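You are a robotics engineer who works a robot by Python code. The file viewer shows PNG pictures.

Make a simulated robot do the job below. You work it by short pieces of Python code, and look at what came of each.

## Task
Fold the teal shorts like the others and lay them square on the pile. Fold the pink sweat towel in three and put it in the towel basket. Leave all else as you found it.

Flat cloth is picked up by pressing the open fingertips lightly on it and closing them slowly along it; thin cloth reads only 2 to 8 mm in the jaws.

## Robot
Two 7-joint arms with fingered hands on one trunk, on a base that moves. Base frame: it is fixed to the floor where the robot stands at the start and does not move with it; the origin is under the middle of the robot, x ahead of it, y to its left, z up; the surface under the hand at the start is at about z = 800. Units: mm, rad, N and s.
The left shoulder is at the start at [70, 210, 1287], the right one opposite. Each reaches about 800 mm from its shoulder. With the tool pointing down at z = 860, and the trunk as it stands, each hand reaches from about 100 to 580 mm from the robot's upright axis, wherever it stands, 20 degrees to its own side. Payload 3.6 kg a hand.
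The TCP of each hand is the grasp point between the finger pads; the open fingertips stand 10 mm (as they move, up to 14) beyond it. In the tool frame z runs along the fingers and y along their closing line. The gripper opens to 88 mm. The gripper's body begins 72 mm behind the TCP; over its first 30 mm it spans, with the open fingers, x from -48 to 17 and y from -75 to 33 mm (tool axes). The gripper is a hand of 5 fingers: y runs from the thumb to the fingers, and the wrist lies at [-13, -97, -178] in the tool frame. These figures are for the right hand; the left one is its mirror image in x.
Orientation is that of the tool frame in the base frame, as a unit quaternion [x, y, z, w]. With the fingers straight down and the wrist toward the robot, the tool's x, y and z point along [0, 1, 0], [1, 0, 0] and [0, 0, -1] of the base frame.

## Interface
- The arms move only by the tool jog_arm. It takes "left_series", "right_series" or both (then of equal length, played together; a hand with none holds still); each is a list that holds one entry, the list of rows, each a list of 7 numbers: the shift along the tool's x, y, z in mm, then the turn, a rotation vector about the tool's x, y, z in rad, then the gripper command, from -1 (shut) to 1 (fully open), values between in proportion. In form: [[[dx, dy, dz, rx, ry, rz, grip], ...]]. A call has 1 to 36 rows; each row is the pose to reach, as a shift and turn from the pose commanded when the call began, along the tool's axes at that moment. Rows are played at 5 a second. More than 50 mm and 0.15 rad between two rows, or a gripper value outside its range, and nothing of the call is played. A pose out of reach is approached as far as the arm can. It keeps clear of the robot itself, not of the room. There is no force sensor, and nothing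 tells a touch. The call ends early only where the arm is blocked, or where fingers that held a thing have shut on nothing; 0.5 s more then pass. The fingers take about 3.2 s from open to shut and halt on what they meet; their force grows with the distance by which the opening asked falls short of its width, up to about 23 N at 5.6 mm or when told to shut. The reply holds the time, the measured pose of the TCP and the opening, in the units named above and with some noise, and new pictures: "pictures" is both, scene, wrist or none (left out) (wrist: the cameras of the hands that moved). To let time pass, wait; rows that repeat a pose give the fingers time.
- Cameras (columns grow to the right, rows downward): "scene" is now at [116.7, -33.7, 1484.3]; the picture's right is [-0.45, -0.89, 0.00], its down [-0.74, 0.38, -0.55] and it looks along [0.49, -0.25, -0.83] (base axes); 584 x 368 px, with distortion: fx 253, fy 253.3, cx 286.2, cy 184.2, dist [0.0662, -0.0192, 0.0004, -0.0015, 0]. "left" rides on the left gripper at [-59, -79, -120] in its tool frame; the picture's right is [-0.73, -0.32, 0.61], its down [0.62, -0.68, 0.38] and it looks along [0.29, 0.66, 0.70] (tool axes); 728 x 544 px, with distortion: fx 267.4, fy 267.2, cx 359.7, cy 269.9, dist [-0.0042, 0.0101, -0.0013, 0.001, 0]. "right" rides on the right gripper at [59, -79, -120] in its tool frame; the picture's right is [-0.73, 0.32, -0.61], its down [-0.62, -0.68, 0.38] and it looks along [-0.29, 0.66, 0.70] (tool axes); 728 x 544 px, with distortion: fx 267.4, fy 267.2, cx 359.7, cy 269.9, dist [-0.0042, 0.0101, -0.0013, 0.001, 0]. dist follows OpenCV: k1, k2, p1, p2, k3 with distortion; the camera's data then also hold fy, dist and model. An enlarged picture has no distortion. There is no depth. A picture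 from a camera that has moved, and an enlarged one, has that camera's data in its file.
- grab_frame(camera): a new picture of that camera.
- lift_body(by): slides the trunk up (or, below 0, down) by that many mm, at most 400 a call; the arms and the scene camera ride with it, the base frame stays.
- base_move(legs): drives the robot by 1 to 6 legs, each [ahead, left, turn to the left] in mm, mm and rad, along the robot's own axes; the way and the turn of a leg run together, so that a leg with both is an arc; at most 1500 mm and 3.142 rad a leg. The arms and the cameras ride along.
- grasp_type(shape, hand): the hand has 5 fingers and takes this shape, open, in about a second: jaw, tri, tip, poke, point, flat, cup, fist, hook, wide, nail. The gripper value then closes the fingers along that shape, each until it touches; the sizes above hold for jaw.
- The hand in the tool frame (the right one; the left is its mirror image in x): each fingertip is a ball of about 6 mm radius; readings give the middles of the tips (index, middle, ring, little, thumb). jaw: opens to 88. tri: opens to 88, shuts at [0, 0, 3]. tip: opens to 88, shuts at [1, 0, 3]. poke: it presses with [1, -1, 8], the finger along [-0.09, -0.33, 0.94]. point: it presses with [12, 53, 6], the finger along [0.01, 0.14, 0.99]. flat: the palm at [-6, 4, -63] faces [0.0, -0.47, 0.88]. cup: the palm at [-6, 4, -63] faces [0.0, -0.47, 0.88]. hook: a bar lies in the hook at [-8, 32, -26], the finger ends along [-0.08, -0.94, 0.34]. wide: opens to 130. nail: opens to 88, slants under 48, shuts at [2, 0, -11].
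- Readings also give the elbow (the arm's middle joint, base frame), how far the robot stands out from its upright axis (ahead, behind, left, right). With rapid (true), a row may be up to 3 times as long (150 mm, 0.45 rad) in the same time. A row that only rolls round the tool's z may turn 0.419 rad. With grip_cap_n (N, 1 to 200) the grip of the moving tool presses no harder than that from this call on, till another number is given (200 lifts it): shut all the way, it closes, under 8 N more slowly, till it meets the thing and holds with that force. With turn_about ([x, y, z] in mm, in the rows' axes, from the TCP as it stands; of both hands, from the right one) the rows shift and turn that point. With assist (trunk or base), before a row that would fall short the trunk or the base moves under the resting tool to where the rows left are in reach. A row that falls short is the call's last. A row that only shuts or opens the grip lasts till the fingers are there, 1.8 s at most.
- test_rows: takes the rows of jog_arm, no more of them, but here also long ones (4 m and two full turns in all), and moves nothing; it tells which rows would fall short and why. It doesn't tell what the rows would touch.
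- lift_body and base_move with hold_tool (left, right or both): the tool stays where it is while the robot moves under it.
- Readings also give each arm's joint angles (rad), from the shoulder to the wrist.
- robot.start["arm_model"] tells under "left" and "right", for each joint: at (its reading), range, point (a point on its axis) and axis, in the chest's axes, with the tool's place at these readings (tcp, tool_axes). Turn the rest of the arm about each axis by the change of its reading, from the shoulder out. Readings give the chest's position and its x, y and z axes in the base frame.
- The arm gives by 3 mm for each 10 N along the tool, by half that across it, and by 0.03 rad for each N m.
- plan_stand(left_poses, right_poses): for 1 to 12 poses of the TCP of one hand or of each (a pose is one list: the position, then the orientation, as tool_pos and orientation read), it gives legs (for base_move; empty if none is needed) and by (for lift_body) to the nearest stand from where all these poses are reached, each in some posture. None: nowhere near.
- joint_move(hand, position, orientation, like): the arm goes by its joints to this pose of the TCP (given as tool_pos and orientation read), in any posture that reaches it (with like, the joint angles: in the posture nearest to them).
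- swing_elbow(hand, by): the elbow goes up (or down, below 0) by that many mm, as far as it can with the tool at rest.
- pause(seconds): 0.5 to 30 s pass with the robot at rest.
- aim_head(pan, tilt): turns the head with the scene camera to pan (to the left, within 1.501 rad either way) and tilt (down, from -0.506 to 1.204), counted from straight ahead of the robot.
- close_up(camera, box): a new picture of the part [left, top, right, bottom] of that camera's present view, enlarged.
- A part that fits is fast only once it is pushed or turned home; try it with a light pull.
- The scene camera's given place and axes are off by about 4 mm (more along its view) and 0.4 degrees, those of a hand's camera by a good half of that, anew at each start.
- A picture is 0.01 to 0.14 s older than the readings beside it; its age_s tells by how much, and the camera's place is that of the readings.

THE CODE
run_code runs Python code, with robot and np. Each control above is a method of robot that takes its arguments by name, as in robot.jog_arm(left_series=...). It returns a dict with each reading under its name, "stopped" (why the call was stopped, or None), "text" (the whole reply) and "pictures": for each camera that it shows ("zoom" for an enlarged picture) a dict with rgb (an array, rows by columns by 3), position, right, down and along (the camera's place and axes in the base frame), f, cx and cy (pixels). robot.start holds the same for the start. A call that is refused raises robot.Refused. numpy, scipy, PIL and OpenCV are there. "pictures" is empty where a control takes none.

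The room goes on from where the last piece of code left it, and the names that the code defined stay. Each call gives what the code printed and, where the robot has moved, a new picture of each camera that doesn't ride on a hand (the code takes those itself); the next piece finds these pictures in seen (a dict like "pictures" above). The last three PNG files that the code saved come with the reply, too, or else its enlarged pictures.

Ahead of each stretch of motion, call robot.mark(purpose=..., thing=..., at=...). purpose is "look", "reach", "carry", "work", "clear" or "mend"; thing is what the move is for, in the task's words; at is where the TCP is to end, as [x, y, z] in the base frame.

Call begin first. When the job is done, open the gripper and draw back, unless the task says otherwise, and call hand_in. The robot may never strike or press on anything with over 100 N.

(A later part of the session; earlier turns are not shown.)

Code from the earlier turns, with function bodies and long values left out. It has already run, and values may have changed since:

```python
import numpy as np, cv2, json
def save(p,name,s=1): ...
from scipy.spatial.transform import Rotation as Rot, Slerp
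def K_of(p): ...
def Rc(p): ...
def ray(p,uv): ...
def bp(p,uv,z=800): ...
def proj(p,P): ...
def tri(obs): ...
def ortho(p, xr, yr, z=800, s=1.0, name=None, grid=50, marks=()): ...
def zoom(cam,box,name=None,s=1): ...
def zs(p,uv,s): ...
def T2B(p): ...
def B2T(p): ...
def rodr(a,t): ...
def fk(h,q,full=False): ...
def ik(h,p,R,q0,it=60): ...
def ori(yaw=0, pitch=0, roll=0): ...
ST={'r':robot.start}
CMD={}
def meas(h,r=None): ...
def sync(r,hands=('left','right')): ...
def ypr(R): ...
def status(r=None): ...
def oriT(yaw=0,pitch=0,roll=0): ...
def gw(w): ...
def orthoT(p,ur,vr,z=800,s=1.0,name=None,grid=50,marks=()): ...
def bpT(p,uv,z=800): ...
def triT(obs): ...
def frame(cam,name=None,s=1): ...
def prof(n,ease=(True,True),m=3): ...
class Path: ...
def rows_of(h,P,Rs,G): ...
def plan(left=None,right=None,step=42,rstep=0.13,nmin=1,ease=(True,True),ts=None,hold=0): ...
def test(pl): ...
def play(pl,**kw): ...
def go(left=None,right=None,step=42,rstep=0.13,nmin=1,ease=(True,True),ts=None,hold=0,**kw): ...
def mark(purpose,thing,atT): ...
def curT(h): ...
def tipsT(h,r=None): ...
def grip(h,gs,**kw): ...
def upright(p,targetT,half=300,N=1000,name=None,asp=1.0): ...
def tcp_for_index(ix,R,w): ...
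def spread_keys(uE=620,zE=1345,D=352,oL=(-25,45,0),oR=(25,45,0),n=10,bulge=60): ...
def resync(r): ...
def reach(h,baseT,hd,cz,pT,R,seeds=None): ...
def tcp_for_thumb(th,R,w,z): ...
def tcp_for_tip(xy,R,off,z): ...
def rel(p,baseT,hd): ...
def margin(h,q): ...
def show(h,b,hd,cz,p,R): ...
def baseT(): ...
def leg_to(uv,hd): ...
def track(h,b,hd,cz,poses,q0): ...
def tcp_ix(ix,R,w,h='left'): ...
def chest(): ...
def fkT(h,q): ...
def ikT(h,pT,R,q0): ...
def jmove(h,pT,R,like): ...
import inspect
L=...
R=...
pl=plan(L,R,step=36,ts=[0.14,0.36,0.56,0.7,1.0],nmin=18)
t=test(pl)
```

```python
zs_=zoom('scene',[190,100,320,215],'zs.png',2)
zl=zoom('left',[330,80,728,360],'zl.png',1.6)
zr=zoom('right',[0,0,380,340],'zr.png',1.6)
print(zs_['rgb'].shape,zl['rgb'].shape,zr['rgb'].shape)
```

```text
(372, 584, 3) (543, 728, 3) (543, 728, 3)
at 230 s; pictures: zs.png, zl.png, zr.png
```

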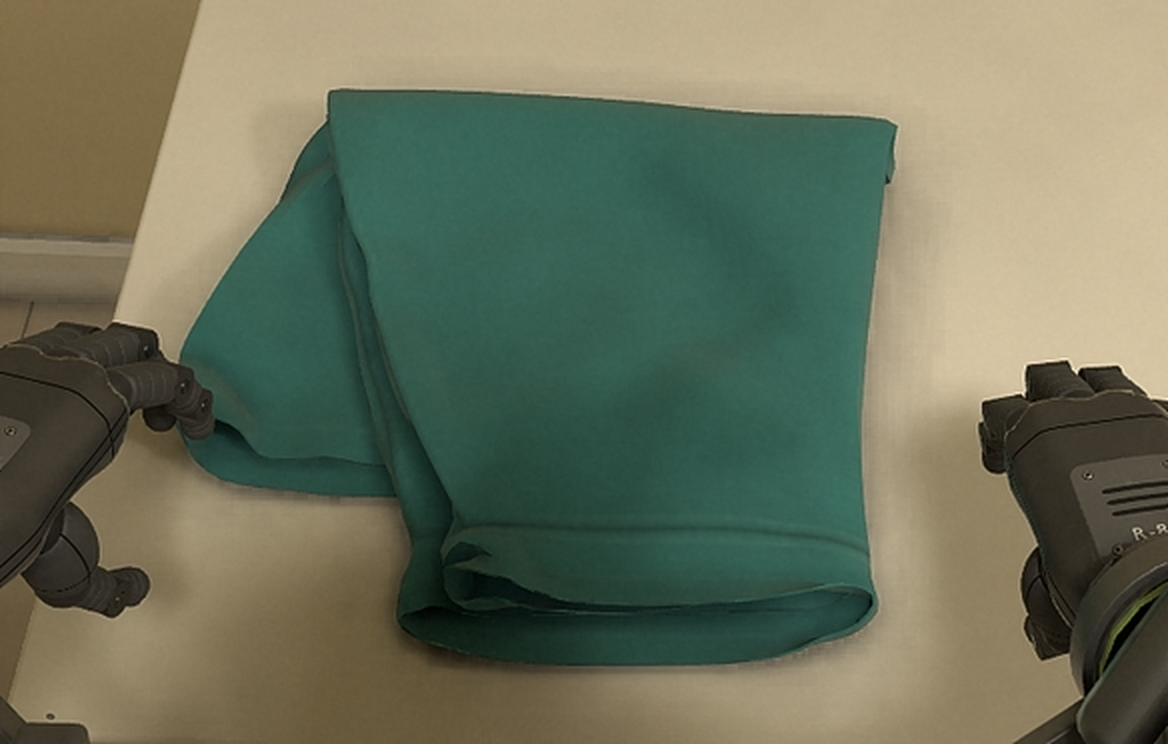

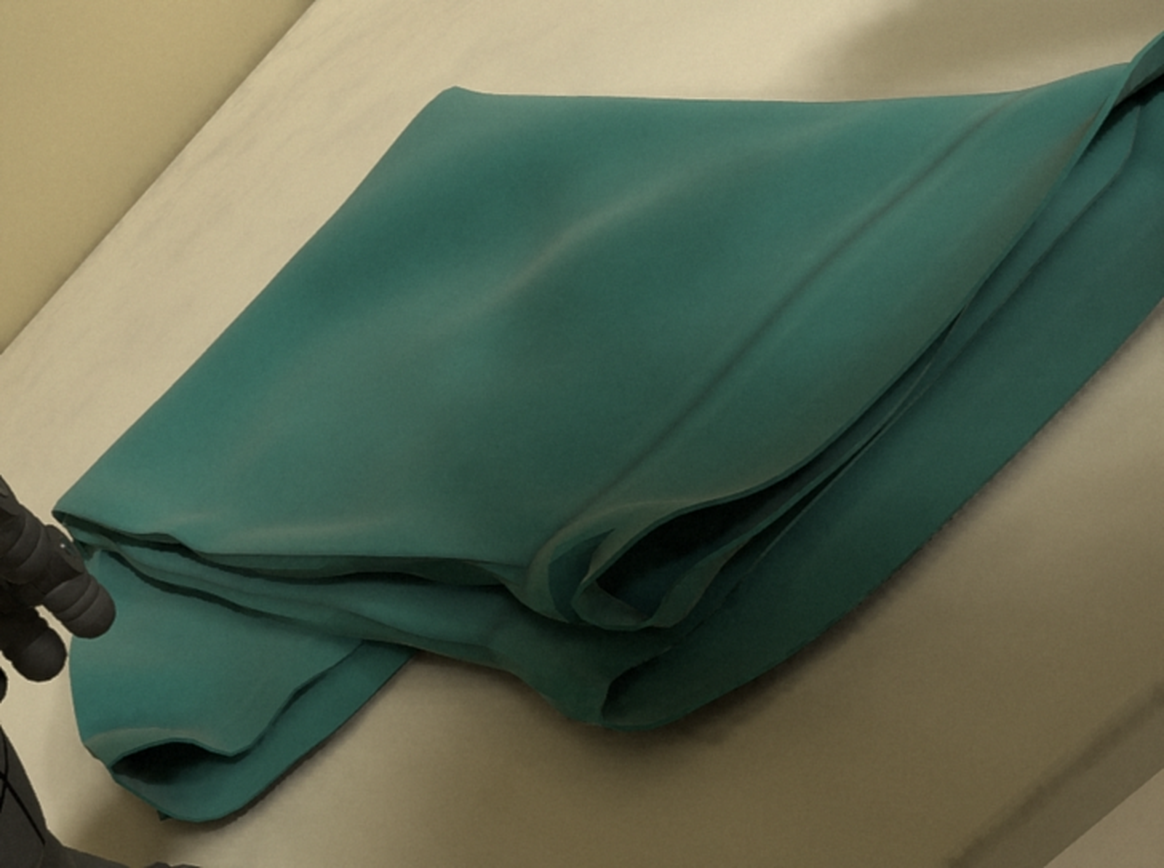

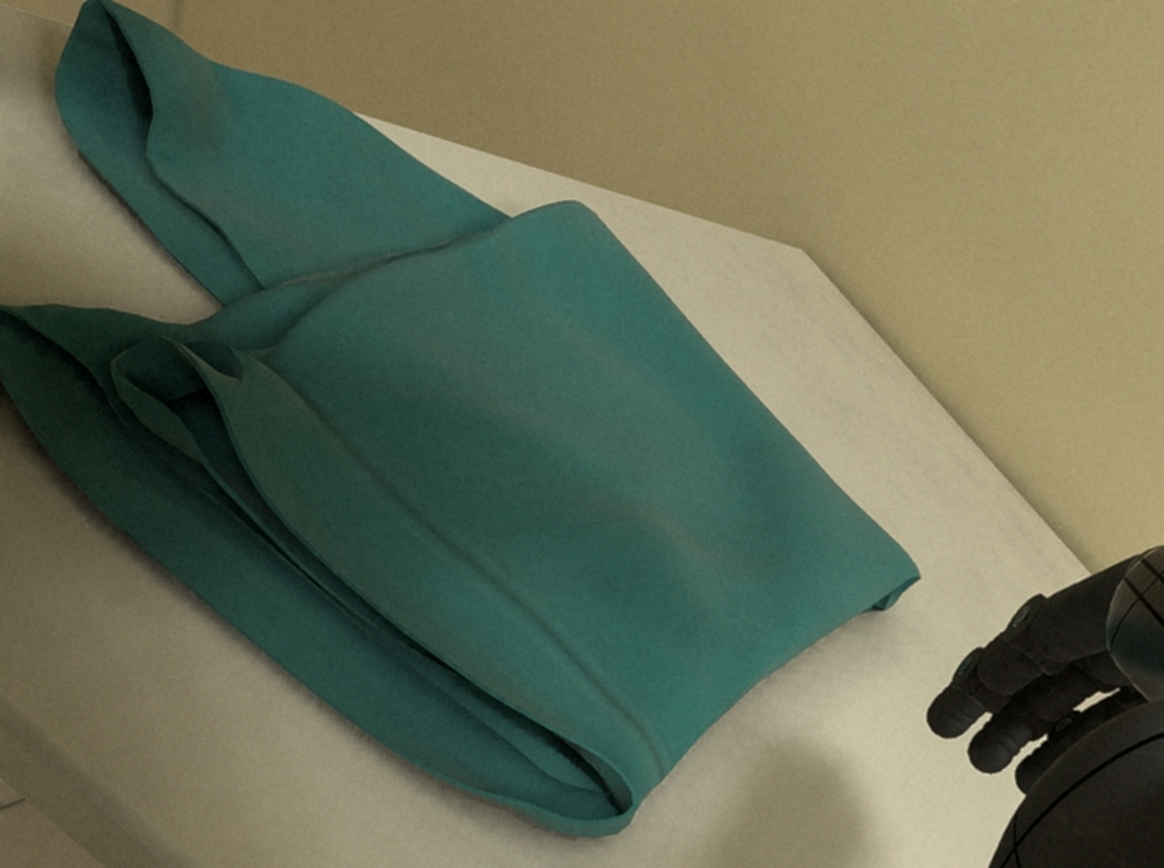

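```python
print('far right',triT([zs(zs_,(895,125),2),zs(zl,(455,88),1.6),zs(zr,(919,575),1.6)]))
print('far right LR',triT([zs(zl,(455,88),1.6),zs(zr,(919,575),1.6)]))
print('far left',triT([zs(zs_,(331,93),2),zs(zl,(55,512),1.6),zs(zr,(578,203),1.6)]))
print('far left LR',triT([zs(zl,(55,512),1.6),zs(zr,(578,203),1.6)]))
print('roll notch',triT([zs(zs_,(490,553),2),zs(zl,(612,530),1.6),zs(zr,(240,380),1.6)]))
print('waist left low',triT([zs(zs_,(402,620),2),zs(zl,(606,700),1.6)]))
print('waist right',triT([zs(zs_,(876,600),2),zs(zr,(632,810),1.6)]))
print('hem tip',triT([zs(zl,(112,768),1.6),zs(zr,(103,2),1.6)]))
print('hem mid',triT([zs(zs_,(262,455),2),zs(zl,(238,755),1.6),zs(zr,(148,157),1.6)]))
for k in ('left','right'): print(k,B2T({'left':zl,'right':zr}[k]['position']))
print(B2T(zs_['position']))
```

```text
far right (array([625. ,  -9.8, 838.9]), [4.4, 3.7, 3.4])
far right LR (array([615.2,  -7.9, 841.3]), [0.6, 0.6])
far left (array([631.3, 250.4, 837.8]), [3.4, 1.9, 4.0])
far left LR (array([622.6, 247.8, 840.1]), [1.2, 1.2])
roll notch (array([408.1, 146.7, 828.8]), [2.7, 3.1, 0.5])
waist left low (array([380.6, 180.2, 822.4]), [1.5, 1.5])
waist right (array([399.8,  -7.4, 825.3]), [1.0, 1.0])
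hem tip (array([463.5, 283.8, 839.2]), [1.0, 1.0])
hem mid (array([458.6, 255.2, 811.5]), [0.9, 2.1, 1.2])
left [269.24294831 219.39296885 997.7       ]
right [271.05153012 -20.32432095 999.1       ]
[ 130.35537287   13.78610762 1430.7       ]
at 230 s; pictures: none, as the robot has not moved
```

```python
def chk(h,b,hd,cz,pT,R):
    q,ep,er=reach(h,b,hd,cz,pT,R);return (round(ep,1),round(er,3),np.round(q,2).tolist())
for b,cz in [((18,0),1242),((40,120),1242),((40,120),1300),((60,120),1300)]:
    print('base',b,cz)
    for (u,z,pt) in [(627,812,-8),(560,900,-5),(480,1000,5),(420,1090,15),(390,1070,15),(625,830,-12)]:
        print('  ',u,z,pt,chk('left',b,0,cz,(u,212,z),oriT(-8,pt,0)),chk('right',b,0,cz,(u,30,z),oriT(8,pt,0)))
print(robot.start['arm_model']['left'])
```

```text
base (18, 0) 1242
   627 812 -8 (np.float64(0.1), np.float64(0.0), [0.81, 0.55, -1.02, 1.19, 0.73, -0.95, 0.45]) (np.float64(0.0), np.float64(0.0), [0.81, -0.08, -0.85, 0.84, 0.25, -1.07, 0.6])
   560 900 -5 (np.float64(0.0), np.float64(0.0), [0.72, 0.8, -0.92, 1.77, 0.68, -1.19, 0.67]) (np.float64(0.0), np.float64(0.0), [0.97, 0.24, -1.28, 1.52, 0.5, -1.37, 1.06])
   480 1000 5 (np.float64(0.3), np.float64(0.001), [0.59, 1.06, -0.75, 2.32, 0.64, -1.32, 0.9]) (np.float64(0.0), np.float64(0.0), [1.66, 0.32, -1.91, 2.06, 0.75, -1.36, 1.8])
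   420 1090 15 (np.float64(28.3), np.float64(0.124), [1.49, 1.36, -1.45, 2.49, 0.93, -1.15, 1.1]) (np.float64(0.4), np.float64(0.001), [2.16, 0.17, -2.03, 2.36, 0.91, -1.37, 2.22])
   390 1070 15 (np.float64(44.6), np.float64(0.199), [1.38, 1.41, -1.4, 2.49, 0.97, -1.08, 1.04]) (np.float64(0.2), np.float64(0.0), [2.22, 0.05, -2.09, 2.43, 0.91, -1.37, 2.42])
   625 830 -12 (np.float64(0.1), np.float64(0.0), [0.85, 0.54, -1.02, 1.19, 0.79, -1.06, 0.42]) (np.float64(0.0), np.float64(0.0), [0.85, -0.1, -0.82, 0.83, 0.3, -1.17, 0.56])
base (40, 120) 1242
   627 812 -8 (np.float64(0.0), np.float64(0.0), [0.76, 0.33, -1.01, 1.26, 0.48, -1.11, 0.66]) (np.float64(0.2), np.float64(0.0), [0.67, 0.28, -0.83, 1.26, 0.4, -1.15, 0.55])
   560 900 -5 (np.float64(0.0), np.float64(0.0), [0.74, 0.53, -1.02, 1.81, 0.48, -1.39, 0.87]) (np.float64(0.0), np.float64(0.0), [0.73, 0.54, -1.0, 1.82, 0.48, -1.39, 0.85])
   480 1000 5 (np.float64(0.0), np.float64(0.0), [1.47, 0.77, -1.76, 2.34, 0.6, -1.39, 1.57]) (np.float64(0.1), np.float64(0.0), [1.46, 0.8, -1.74, 2.35, 0.6, -1.39, 1.55])
   420 1090 15 (np.float64(29.9), np.float64(0.129), [2.06, 0.61, -1.98, 2.49, 0.93, -1.39, 1.87]) (np.float64(31.6), np.float64(0.137), [2.04, 0.65, -1.97, 2.49, 0.93, -1.39, 1.83])
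   390 1070 15 (np.float64(44.3), np.float64(0.194), [2.12, 0.44, -2.07, 2.49, 0.99, -1.39, 2.03]) (np.float64(46.3), np.float64(0.203), [2.1, 0.49, -2.06, 2.49, 0.98, -1.39, 1.99])
   625 830 -12 (np.float64(0.1), np.float64(0.0), [0.81, 0.33, -1.01, 1.25, 0.57, -1.2, 0.63]) (np.float64(0.0), np.float64(0.0), [0.71, 0.27, -0.81, 1.26, 0.45, -1.25, 0.51])
base (40, 120) 1300
   627 812 -8 (np.float64(0.0), np.float64(0.0), [0.72, 0.26, -1.03, 1.04, 0.45, -0.93, 0.64]) (np.float64(0.1), np.float64(0.0), [0.66, 0.23, -0.88, 1.05, 0.38, -0.96, 0.54])
   560 900 -5 (np.float64(0.0), np.float64(0.0), [0.61, 0.48, -0.98, 1.69, 0.37, -1.27, 0.81]) (np.float64(0.0), np.float64(0.0), [0.5, 0.42, -0.81, 1.7, 0.3, -1.31, 0.68])
   480 1000 5 (np.float64(0.1), np.float64(0.0), [1.13, 0.77, -1.61, 2.27, 0.39, -1.39, 1.46]) (np.float64(0.1), np.float64(0.001), [1.08, 0.8, -1.55, 2.27, 0.38, -1.39, 1.42])
   420 1090 15 (np.float64(29.2), np.float64(0.096), [1.97, 0.51, -2.21, 2.49, 0.64, -1.39, 2.08]) (np.float64(31.2), np.float64(0.103), [1.94, 0.55, -2.18, 2.49, 0.63, -1.39, 2.03])
   390 1070 15 (np.float64(42.2), np.float64(0.137), [2.05, 0.22, -2.36, 2.49, 0.67, -1.39, 2.38]) (np.float64(44.7), np.float64(0.144), [2.03, 0.27, -2.35, 2.49, 0.65, -1.39, 2.34])
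   625 830 -12 (np.float64(0.0), np.float64(0.0), [0.77, 0.26, -1.03, 1.06, 0.53, -1.03, 0.6]) (np.float64(0.1), np.float64(0.0), [0.69, 0.22, -0.86, 1.07, 0.44, -1.07, 0.5])
base (60, 120) 1300
   627 812 -8 (np.float64(0.1), np.float64(0.0), [0.67, 0.3, -1.03, 1.17, 0.41, -0.98, 0.69]) (np.float64(0.0), np.float64(0.0), [0.6, 0.27, -0.89, 1.17, 0.35, -1.0, 0.59])
   560 900 -5 (np.float64(0.0), np.float64(0.0), [0.57, 0.5, -0.98, 1.77, 0.34, -1.3, 0.84]) (np.float64(0.0), np.float64(0.0), [0.46, 0.44, -0.82, 1.78, 0.28, -1.33, 0.71])
   480 1000 5 (np.float64(0.1), np.float64(0.0), [1.29, 0.77, -1.81, 2.33, 0.38, -1.39, 1.62]) (np.float64(0.1), np.float64(0.001), [1.24, 0.8, -1.75, 2.34, 0.37, -1.39, 1.57])
   420 1090 15 (np.float64(39.6), np.float64(0.142), [2.03, 0.39, -2.24, 2.49, 0.73, -1.39, 2.18]) (np.float64(41.8), np.float64(0.149), [2.01, 0.44, -2.22, 2.49, 0.72, -1.39, 2.13])
   390 1070 15 (np.float64(50.6), np.float64(0.182), [2.11, 0.04, -2.37, 2.49, 0.79, -1.39, 2.53]) (np.float64(53.3), np.float64(0.19), [2.09, 0.08, -2.37, 2.49, 0.77, -1.39, 2.5])
   625 830 -12 (np.float64(0.1), np.float64(0.0), [0.72, 0.31, -1.03, 1.19, 0.5, -1.08, 0.65]) (np.float64(0.0), np.float64(0.0), [0.64, 0.27, -0.86, 1.19, 0.41, -1.11, 0.55])
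{'at': [1.62071, 0.48433, -1.83486, 1.75824, 0.90338, -1.19415, 1.47899], 'range': [[-1.15192, 2.96706], [-0.40143, 2.56563], [-2.56563, 2.56563], [0.03491, 2.51327], [-2.86234, 2.86234], [-1.41372, 1.41372], [-3.00197, 3.00197]], 'point': [[67.4, 143.6, 0.2], [67.4, 211.5, 0.1], [148.7, 254.4, 4.3], [351.9, 329.5, 7.2], [406.7, 251.8, -15.3], [464.1, 68.4, -63.0], [497.3, 68.3, -106.8]], 'axis': [[0.0, -1.0, 0.0009], [-0.0519, 0.0009, 0.9987], [-0.8838, -0.4657, -0.0455], [-0.0713, 0.23, -0.9706], [-0.2896, 0.9263, 0.2408], [-0.7938, -0.0919, -0.6012], [-0.6038, 0.001, 0.7971]], 'slides': [False, False, False, False, False, False, False], 'tcp': [561.4, 55.6, -240.5], 'tool_axes': [[0.0003, 1.0, -0.0009], [1.0, -0.0003, 0.0025], [0.0025, -0.0009, -1.0]]}
at 230 s; pictures: none, as the robot has not moved
```

```python
for b,cz in [((-20,120),1242),((-40,120),1242),((-30,120),1280)]:
    print('base',b,cz)
    for (u,z,pt) in [(420,1090,15),(400,1065,12),(450,1020,8),(625,835,-15),(660,840,-10)]:
        print('  ',u,z,pt,chk('left',b,0,cz,(u,212,z),oriT(-8,pt,0)))
print('lift here')
for (u,z,pt) in [(500,1090,15),(480,1090,15),(480,1090,25)]:
    print(u,z,pt,chk('left',(18,0),2.9,1242,(u,212,z),oriT(-8,pt,0)),chk('right',(18,0),2.9,1242,(u,30,z),oriT(8,pt,0)))
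```

```text
base (-20, 120) 1242
   420 1090 15 (np.float64(0.0), np.float64(0.0), [1.89, 0.77, -1.92, 2.48, 0.69, -1.38, 1.75])
   400 1065 12 (np.float64(3.8), np.float64(0.014), [1.86, 0.74, -1.95, 2.49, 0.69, -1.39, 1.78])
   450 1020 8 (np.float64(0.1), np.float64(0.0), [1.41, 0.78, -1.63, 2.28, 0.6, -1.39, 1.47])
   625 835 -15 (np.float64(0.1), np.float64(0.0), [1.0, 0.13, -1.01, 0.74, 0.71, -1.08, 0.41])
   660 840 -10 (np.float64(0.1), np.float64(0.0), [1.07, 0.02, -0.99, 0.48, 0.72, -0.91, 0.3])
base (-40, 120) 1242
   420 1090 15 (np.float64(0.1), np.float64(0.0), [1.77, 0.79, -1.8, 2.41, 0.68, -1.39, 1.63])
   400 1065 12 (np.float64(0.2), np.float64(0.0), [1.79, 0.77, -1.89, 2.45, 0.67, -1.38, 1.71])
   450 1020 8 (np.float64(0.0), np.float64(0.0), [1.31, 0.77, -1.5, 2.21, 0.59, -1.39, 1.36])
   625 835 -15 (np.float64(0.3), np.float64(0.001), [1.09, 0.0, -1.0, 0.43, 0.77, -0.98, 0.27])
   660 840 -10 (np.float64(12.3), np.float64(0.015), [1.17, -0.13, -0.82, 0.11, 0.67, -0.78, 0.12])
base (-30, 120) 1280
   420 1090 15 (np.float64(0.1), np.float64(0.0), [1.7, 0.77, -1.89, 2.43, 0.54, -1.39, 1.71])
   400 1065 12 (np.float64(0.4), np.float64(0.001), [1.72, 0.74, -1.99, 2.46, 0.52, -1.39, 1.79])
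   450 1020 8 (np.float64(0.2), np.float64(0.001), [1.13, 0.76, -1.45, 2.21, 0.45, -1.39, 1.33])
   625 835 -15 (np.float64(1.1), np.float64(0.004), [1.06, -0.12, -0.63, 0.19, 0.47, -0.85, 0.13])
   660 840 -10 (np.float64(16.7), np.float64(0.02), [1.1, -0.13, -0.84, 0.12, 0.66, -0.71, 0.14])
lift here
500 1090 15 (np.float64(0.0), np.float64(0.0), [0.78, 0.98, -0.69, 2.34, 0.68, -1.39, 0.86]) (np.float64(0.1), np.float64(0.0), [1.93, 0.38, -1.94, 2.17, 0.8, -1.37, 1.89])
480 1090 15 (np.float64(0.2), np.float64(0.001), [0.77, 1.03, -0.7, 2.41, 0.69, -1.39, 0.91]) (np.float64(0.2), np.float64(0.0), [2.01, 0.34, -1.99, 2.23, 0.83, -1.37, 1.99])
480 1090 25 (np.float64(0.0), np.float64(0.0), [0.6, 1.08, -0.65, 2.49, 0.45, -1.25, 0.98]) (np.float64(0.0), np.float64(0.0), [2.15, 0.2, -2.19, 2.3, 0.67, -1.39, 2.28])
at 230 s; pictures: none, as the robot has not moved
```

```python
RL=oriT(-8,-7.5,0);RR_=oriT(8,-7.5,0)
L=[((520,225,905),oriT(-10,3,0),gw(54)),((612,212,882),RL,gw(54)),((627,210,856),RL,gw(54))]
R=[((520,5,905),oriT(10,3,0),gw(54)),((612,29,882),RR_,gw(54)),((626,32,856),RR_,gw(54))]
pl=plan(L,R,step=40)
t=test(pl)
if 'every row' in t['text']:
    mark('reach','teal shorts',(627,210,814))
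    r=play(pl);status(r)
    pl_=frame('left','l.png',1.5);pr_=frame('right','r.png',1.5)
    print(tipsT('left'),tipsT('right'))
```

```text
11 rows: right hand would fall short: row 6, 7, 8, 9, 10, 11 (row 6: the arm would meet the robot's body; short by 33.0 mm and 0.052 rad; another posture of the arm reaches the last pose; with assist the robot looks for a place from which the rows are in reach)
left fingertips at the last pose, as now bent (base frame): [[682.0, 56.0, 850.0], [687.0, 70.0, 849.0], [693.0, 82.0, 852.0], [701.0, 93.0, 862.0], [627.0, 82.0, 857.0]]
right fingertips at the last pose, as now bent (base frame): [[649.0, -99.0, 850.0], [647.0, -114.0, 850.0], [647.0, -127.0, 853.0], [649.0, -141.0, 862.0], [587.0, -100.0, 858.0]]
at 230 s; pictures: scene
```

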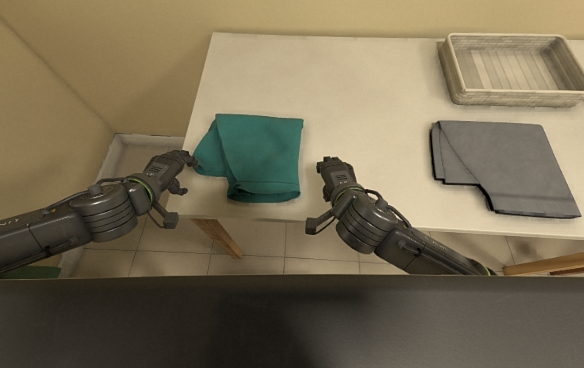

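```python
newb=np.array([50,85.]);b0,h0=baseT()
def pre(pT,R,newb,newh):
    # pose to take now so that it becomes (pT,R) once the base stands at newb,newh
    b0,h0=baseT();Q=Rot.from_euler('z',h0-newh,degrees=True).as_matrix()
    p=Q@(np.array(pT,float)-np.r_[newb,0])+np.r_[b0,0]
    return p,Q@R
pL,RLp=pre((622,210,885),RL,newb,2.9);pR,RRp=pre((622,32,885),RR_,newb,2.9)
print(pL,pR)
L=[(pL,RLp,gw(54))];R=[(pR,RRp,gw(54))]
pl=plan(L,R,step=40)
t=test(pl)
if 'every row' in t['text']:
    mark('reach','teal shorts',(627,210,814))
    r=play(pl);status(r)
    r=robot.base_move(legs=[leg_to(newb,2.9)]);ST['r']=r;resync(r)
    pl_=frame('left','l.png',1.5);pr_=frame('right','r.png',1.5)
    print(tipsT('left'),tipsT('right'))
```

```text
[589.52186742 125.37703068 885.        ] [589.53271646 -52.62296899 885.        ]
10 rows: every row is in reach
left fingertips at the last pose, as now bent (base frame): [[628.0, -18.0, 878.0], [633.0, -4.0, 877.0], [639.0, 7.0, 881.0], [646.0, 18.0, 891.0], [573.0, 7.0, 886.0]]
right fingertips at the last pose, as now bent (base frame): [[595.0, -174.0, 878.0], [593.0, -189.0, 879.0], [593.0, -202.0, 881.0], [596.0, -216.0, 891.0], [533.0, -175.0, 886.0]]
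t 232.8 stopped None base T [18.  0.] hd 2.9 chest z 1242.6
  left T [589.  123.6 885. ] cmd [589.5 125.4 885. ] ypr [-8.1 -7.4  0.2] w 53.6 elbow [ 292.  334. 1055.] q [ 0.82  0.41 -0.98  1.51  0.56 -1.29  0.66]
  right T [588.8 -53.3 885.1] cmd [589.5 -52.6 885. ] ypr [ 8.2 -7.2 -0.2] w 53.6 elbow [ 326. -300. 1061.] q [ 0.83  0.46 -1.05  1.57  0.53 -1.32  0.84]
t 234.6 stopped None base T [48. 88.] hd 3.5 chest z 1242.6
  left T [620.4 208.7 885.2] cmd [620.4 208.7 885.2] ypr [-8.  -7.4 -0. ] w 53.6 elbow [ 323.  419. 1055.] q [ 0.81  0.42 -0.98  1.51  0.56 -1.29  0.66]
  right T [620.7  31.  885.6] cmd [620.7  31.  885.6] ypr [ 8.1 -7.6  0.1] w 53.6 elbow [ 359. -214. 1062.] q [ 0.84  0.46 -1.05  1.56  0.54 -1.32  0.83]
[[651.9 199.2 878. ]
 [653.5 214.5 877.9]
 [656.1 227.1 881. ]
 [660.7 238.8 890.8]
 [587.2 213.5 886.5]] [[651.2  40.9 877.9]
 [654.6  26.2 878.8]
 [656.3  13.1 881.8]
 [661.7   1.8 891. ]
 [587.8  26.7 887. ]]
at 235 s; pictures: scene, l.png, r.png
```

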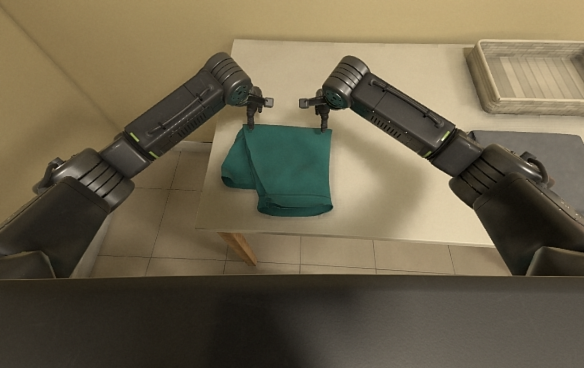

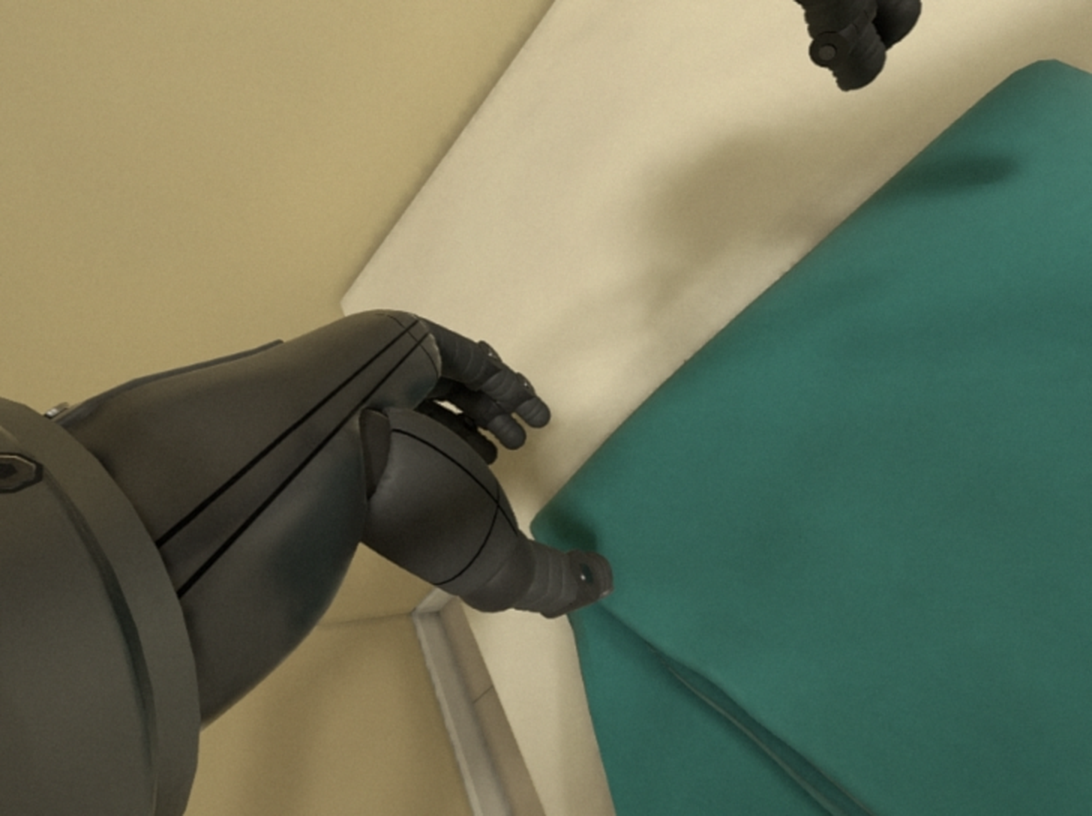

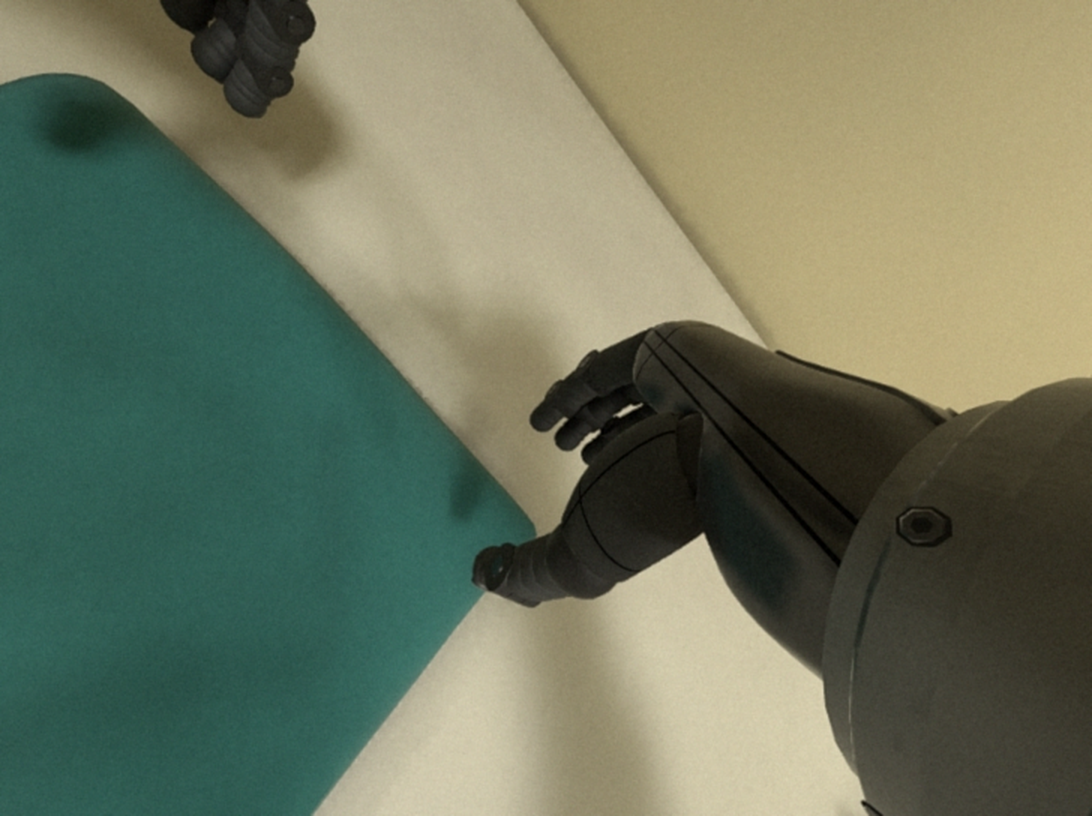

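```python
for nm,p,uvs in (('L',pl_,[(535,520),(600,448),(700,347),(850,215),(1000,82)]),('R',pr_,[(110,88),(200,172),(300,268),(420,398),(530,522)])):
    print(nm,B2T(p['position']))
    for uv in uvs:
        u_=(np.array(uv)+0.5)/1.5-0.5
        print(uv,[bpT(p,u_,z).round(0)[:2].tolist() for z in (820,828,836)])
```

```text
L [ 549.2880425   158.75927176 1014.3       ]
(535, 520) [[646.0, 255.0], [642.0, 251.0], [638.0, 247.0]]
(600, 448) [[649.0, 199.0], [645.0, 198.0], [641.0, 196.0]]
(700, 347) [[649.0, 126.0], [645.0, 127.0], [641.0, 129.0]]
(850, 215) [[643.0, 42.0], [639.0, 47.0], [635.0, 52.0]]
(1000, 82) [[639.0, -22.0], [635.0, -15.0], [632.0, -8.0]]
R [ 550.6448804    80.24609458 1015.4       ]
(110, 88) [[647.0, 260.0], [643.0, 252.0], [639.0, 245.0]]
(200, 172) [[649.0, 219.0], [645.0, 213.0], [641.0, 208.0]]
(300, 268) [[650.0, 164.0], [646.0, 161.0], [642.0, 157.0]]
(420, 398) [[646.0, 81.0], [642.0, 81.0], [638.0, 81.0]]
(530, 522) [[640.0, -9.0], [636.0, -6.0], [633.0, -2.0]]
at 235 s; pictures: none, as the robot has not moved
```

```python
L=[((629,210,850),RL,gw(54)),((629,210,814),RL,gw(54))]
R=[((623,32,850),RR_,gw(54)),((623,32,814),RR_,gw(54))]
pl=plan(L,R,step=16)
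t=test(pl)
if 'every row' in t['text']:
    r=play(pl);status(r)
    print(tipsT('left'),tipsT('right'))
    pl_=frame('left','l.png',1.5);pr_=frame('right','r.png',1.5)
```

```text
8 rows: every row is in reach
left fingertips at the last pose, as now bent (base frame): [[689.0, 56.0, 807.0], [694.0, 70.0, 807.0], [699.0, 82.0, 810.0], [706.0, 93.0, 819.0], [629.0, 84.0, 815.0]]
right fingertips at the last pose, as now bent (base frame): [[648.0, -98.0, 807.0], [648.0, -113.0, 807.0], [647.0, -126.0, 810.0], [650.0, -138.0, 819.0], [583.0, -98.0, 815.0]]
t 236.8 stopped None base T [48. 88.] hd 3.5 chest z 1242.4
  left T [629.4 210.6 814.5] cmd [629. 210. 814.] ypr [-8.  -7.4 -0.2] w 53.6 elbow [ 316.  399. 1037.] q [ 0.76  0.35 -1.01  1.29  0.5  -1.09  0.61]
  right T [623.4  32.3 814.3] cmd [623.  32. 814.] ypr [ 8.1 -7.6  0.1] w 54.0 elbow [ 353. -202. 1048.] q [ 0.8   0.42 -1.15  1.38  0.5  -1.12  0.86]
[[660.9 201.  807.4]
 [662.5 216.3 807.2]
 [665.1 229.  810.3]
 [669.7 240.7 820.1]
 [596.2 215.4 815.8]] [[653.9  42.2 806.6]
 [657.3  27.5 807.5]
 [659.   14.4 810.5]
 [664.4   3.1 819.7]
 [589.4  28.1 816.3]]
at 237 s; pictures: scene, l.png, r.png
```

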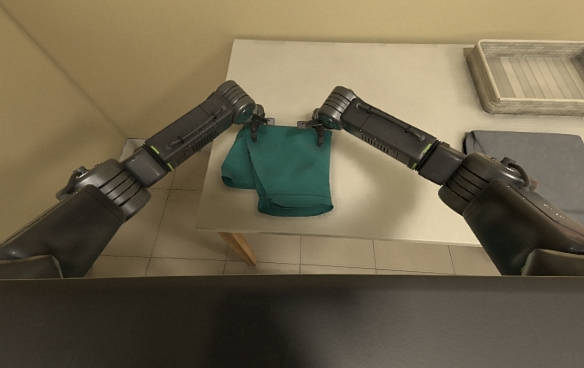

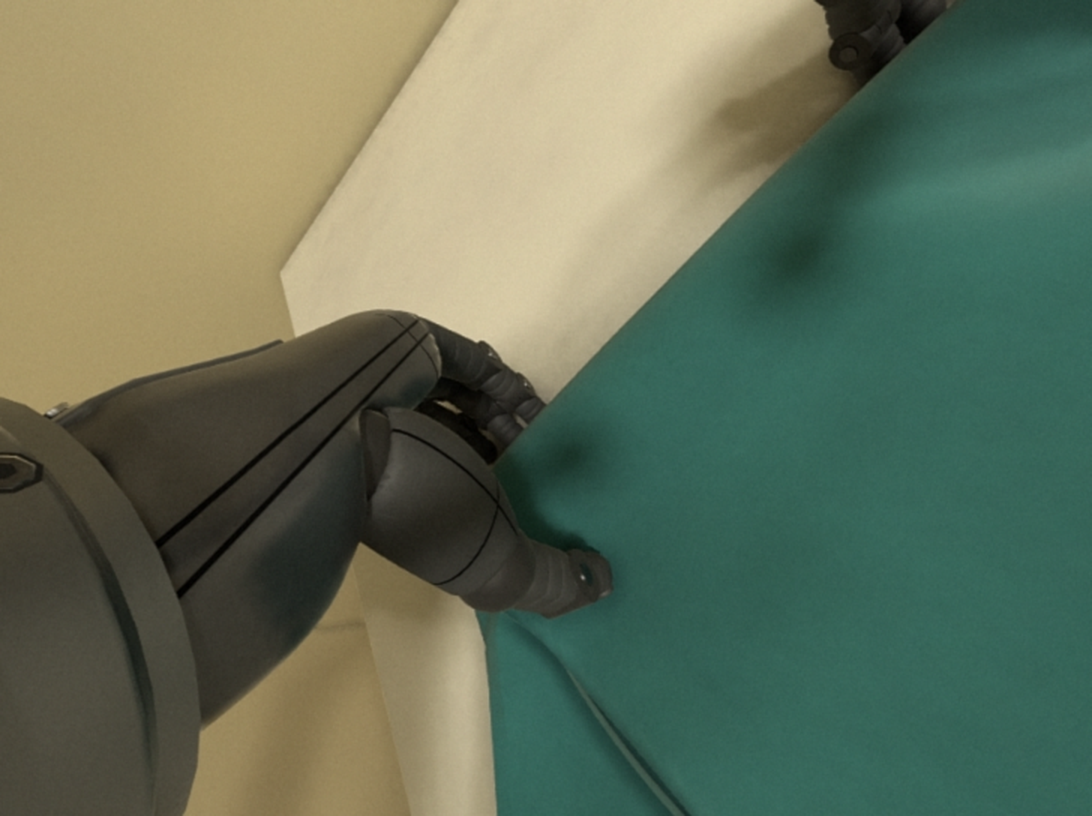

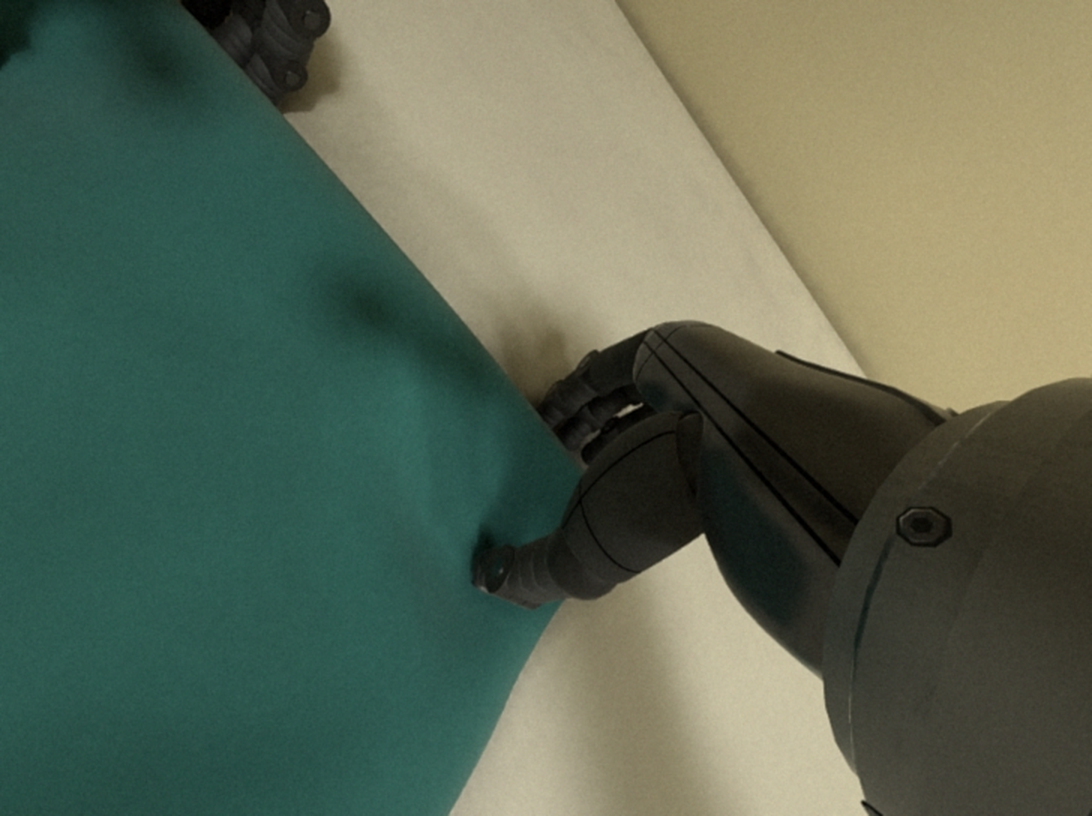

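```python
def closeplan(hs,w0,shift,dz,n=15,extra=2):
    pl={}
    for h in hs:
        p0,R0,_=CMD[h];y=R0[:,1].copy();y[2]=0;y/=np.linalg.norm(y)
        s=np.r_[np.arange(1,n+1)/n,np.ones(extra)]
        sh=shift[h] if isinstance(shift,dict) else shift
        P=p0-np.minimum(s/0.85,1)[:,None]*y*sh+np.minimum(s/0.85,1)[:,None]*np.array([0,0,dz])
        pl[h]=(P,np.array([R0]*len(s)),np.array([gw(w0*(1-x)) for x in s]))
    return pl
pl=closeplan(['left','right'],54,19,-2,n=15,extra=2)
r=play(pl,grip_cap_n=14);status(r)
print(tipsT('left'),tipsT('right'))
pl_=frame('left','l.png',1.5);pr_=frame('right','r.png',1.5)
z=zoom('scene',[195,90,355,225],'z.png',2)
```

```text
t 240.7 stopped None base T [48. 88.] hd 3.5 chest z 1242.4
  left T [611.8 211.9 815.1] cmd [610.2 212.6 812. ] ypr [-8.  -7.2 -0.1] w 14.8 elbow [ 306.  411. 1032.] q [ 0.72  0.39 -1.    1.39  0.48 -1.12  0.65]
  right T [605.2  30.7 814.2] cmd [604.2  29.4 812. ] ypr [ 8.1 -7.3  0.2] w 15.2 elbow [ 344. -214. 1044.] q [ 0.77  0.45 -1.15  1.47  0.47 -1.15  0.9 ]
[[625.  205.  810.8]
 [626.4 219.8 810.5]
 [626.7 233.3 812.6]
 [629.2 246.3 823.9]
 [606.4 210.4 815.2]] [[618.9  38.8 809.9]
 [619.5  22.9 810.6]
 [620.6   9.9 811.7]
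 [621.8  -3.  821.6]
 [600.9  32.  815.1]]
at 241 s; pictures: scene, l.png, r.png, z.png
```

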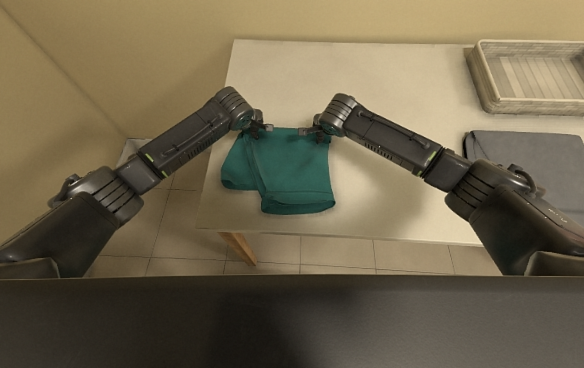

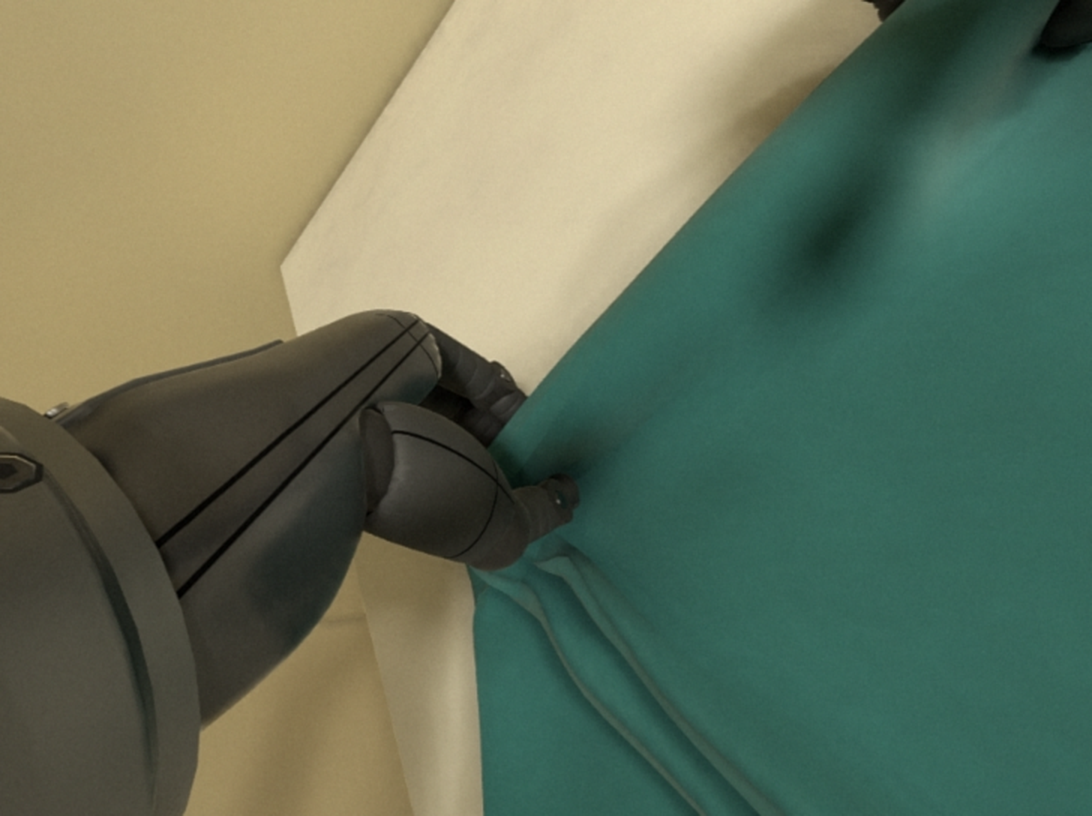

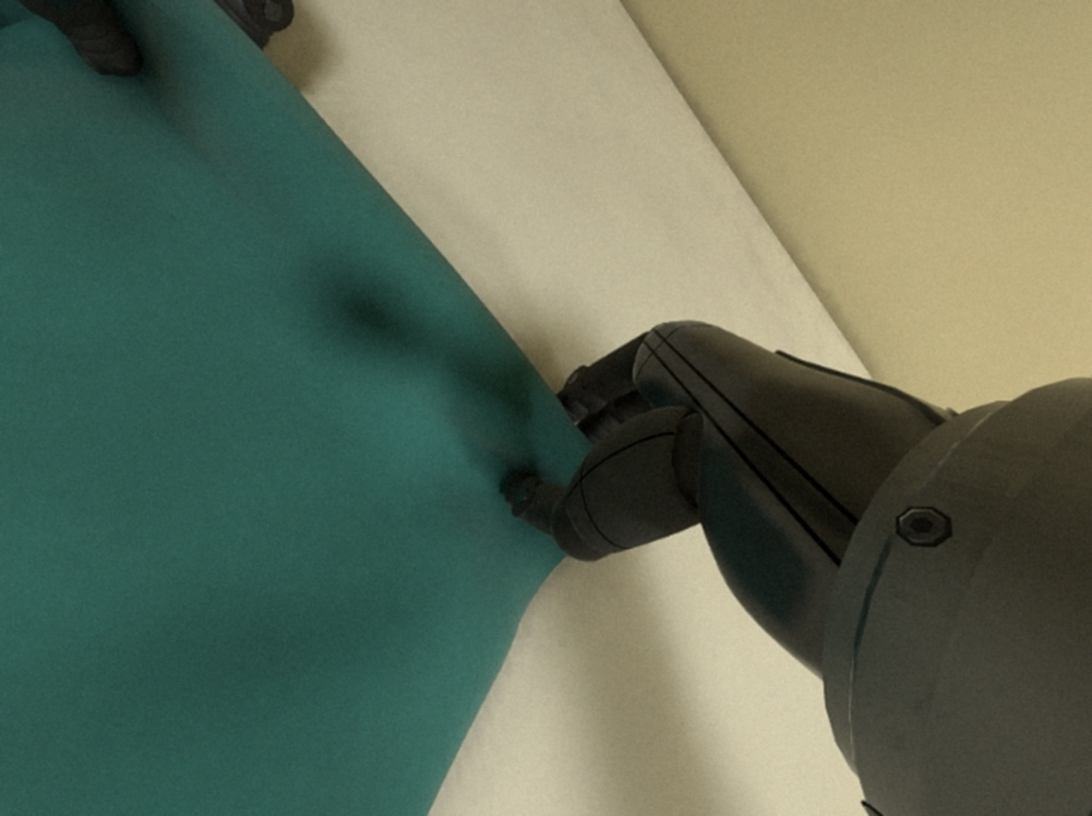

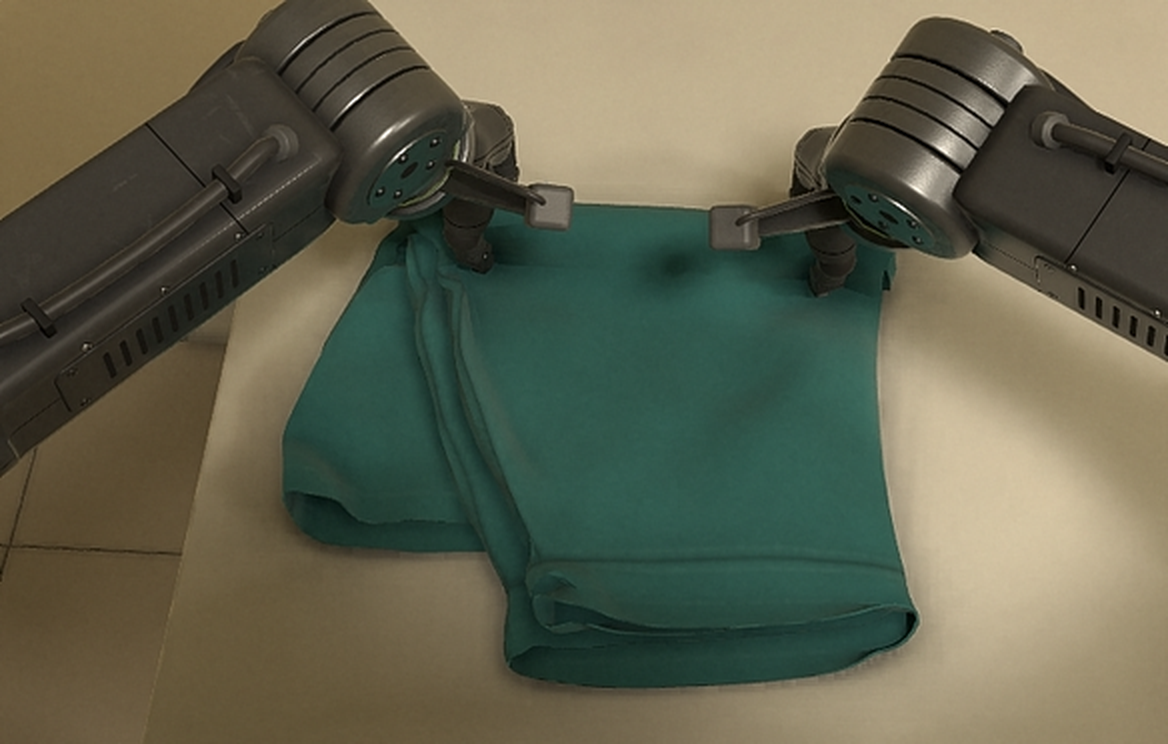

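```python
z=zoom('scene',[195,90,355,225]);PRE=z
L=[((604,212,860),oriT(-8,-5,0)),((560,212,970),oriT(-8,4,0)),((515,212,1088),oriT(-8,15,0))]
R=[((600,29,860),oriT(8,-5,0)),((557,29,970),oriT(8,4,0)),((513,29,1088),oriT(8,15,0))]
pl=plan(L,R,step=24)
t=test(pl)
if 'every row' in t['text']:
    mark('carry','teal shorts',(612,-476,832))
    r=play(pl);status(r)
    pl_=frame('left','l.png',1.5);pr_=frame('right','r.png',1.5)
    p=frame('scene','s.png',2)
```

```text
16 rows: every row is in reach
left fingertips at the last pose, as now bent (base frame): [[560.0, 89.0, 1089.0], [564.0, 103.0, 1088.0], [568.0, 116.0, 1090.0], [569.0, 130.0, 1100.0], [544.0, 99.0, 1087.0]]
right fingertips at the last pose, as now bent (base frame): [[523.0, -75.0, 1089.0], [520.0, -91.0, 1089.0], [518.0, -104.0, 1090.0], [513.0, -116.0, 1100.0], [504.0, -78.0, 1086.0]]
t 244.4 stopped None base T [48. 88.] hd 3.5 chest z 1242.5
  left T [ 515.1  212.6 1087. ] cmd [ 515.  212. 1088.] ypr [-7.9 15.1  0.1] w 9.1 elbow [ 316.  531. 1222.] q [ 1.47  0.86 -1.49  2.39  0.63 -1.41  1.38]
  right T [ 512.9   30.6 1086.9] cmd [ 513.   29. 1088.] ypr [ 8.3 14.8 -0.1] w 13.3 elbow [ 379. -286. 1305.] q [ 1.87  0.73 -1.9   2.41  0.7  -1.4   1.75]
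at 246 s; pictures: scene, l.png, r.png, s.png
```

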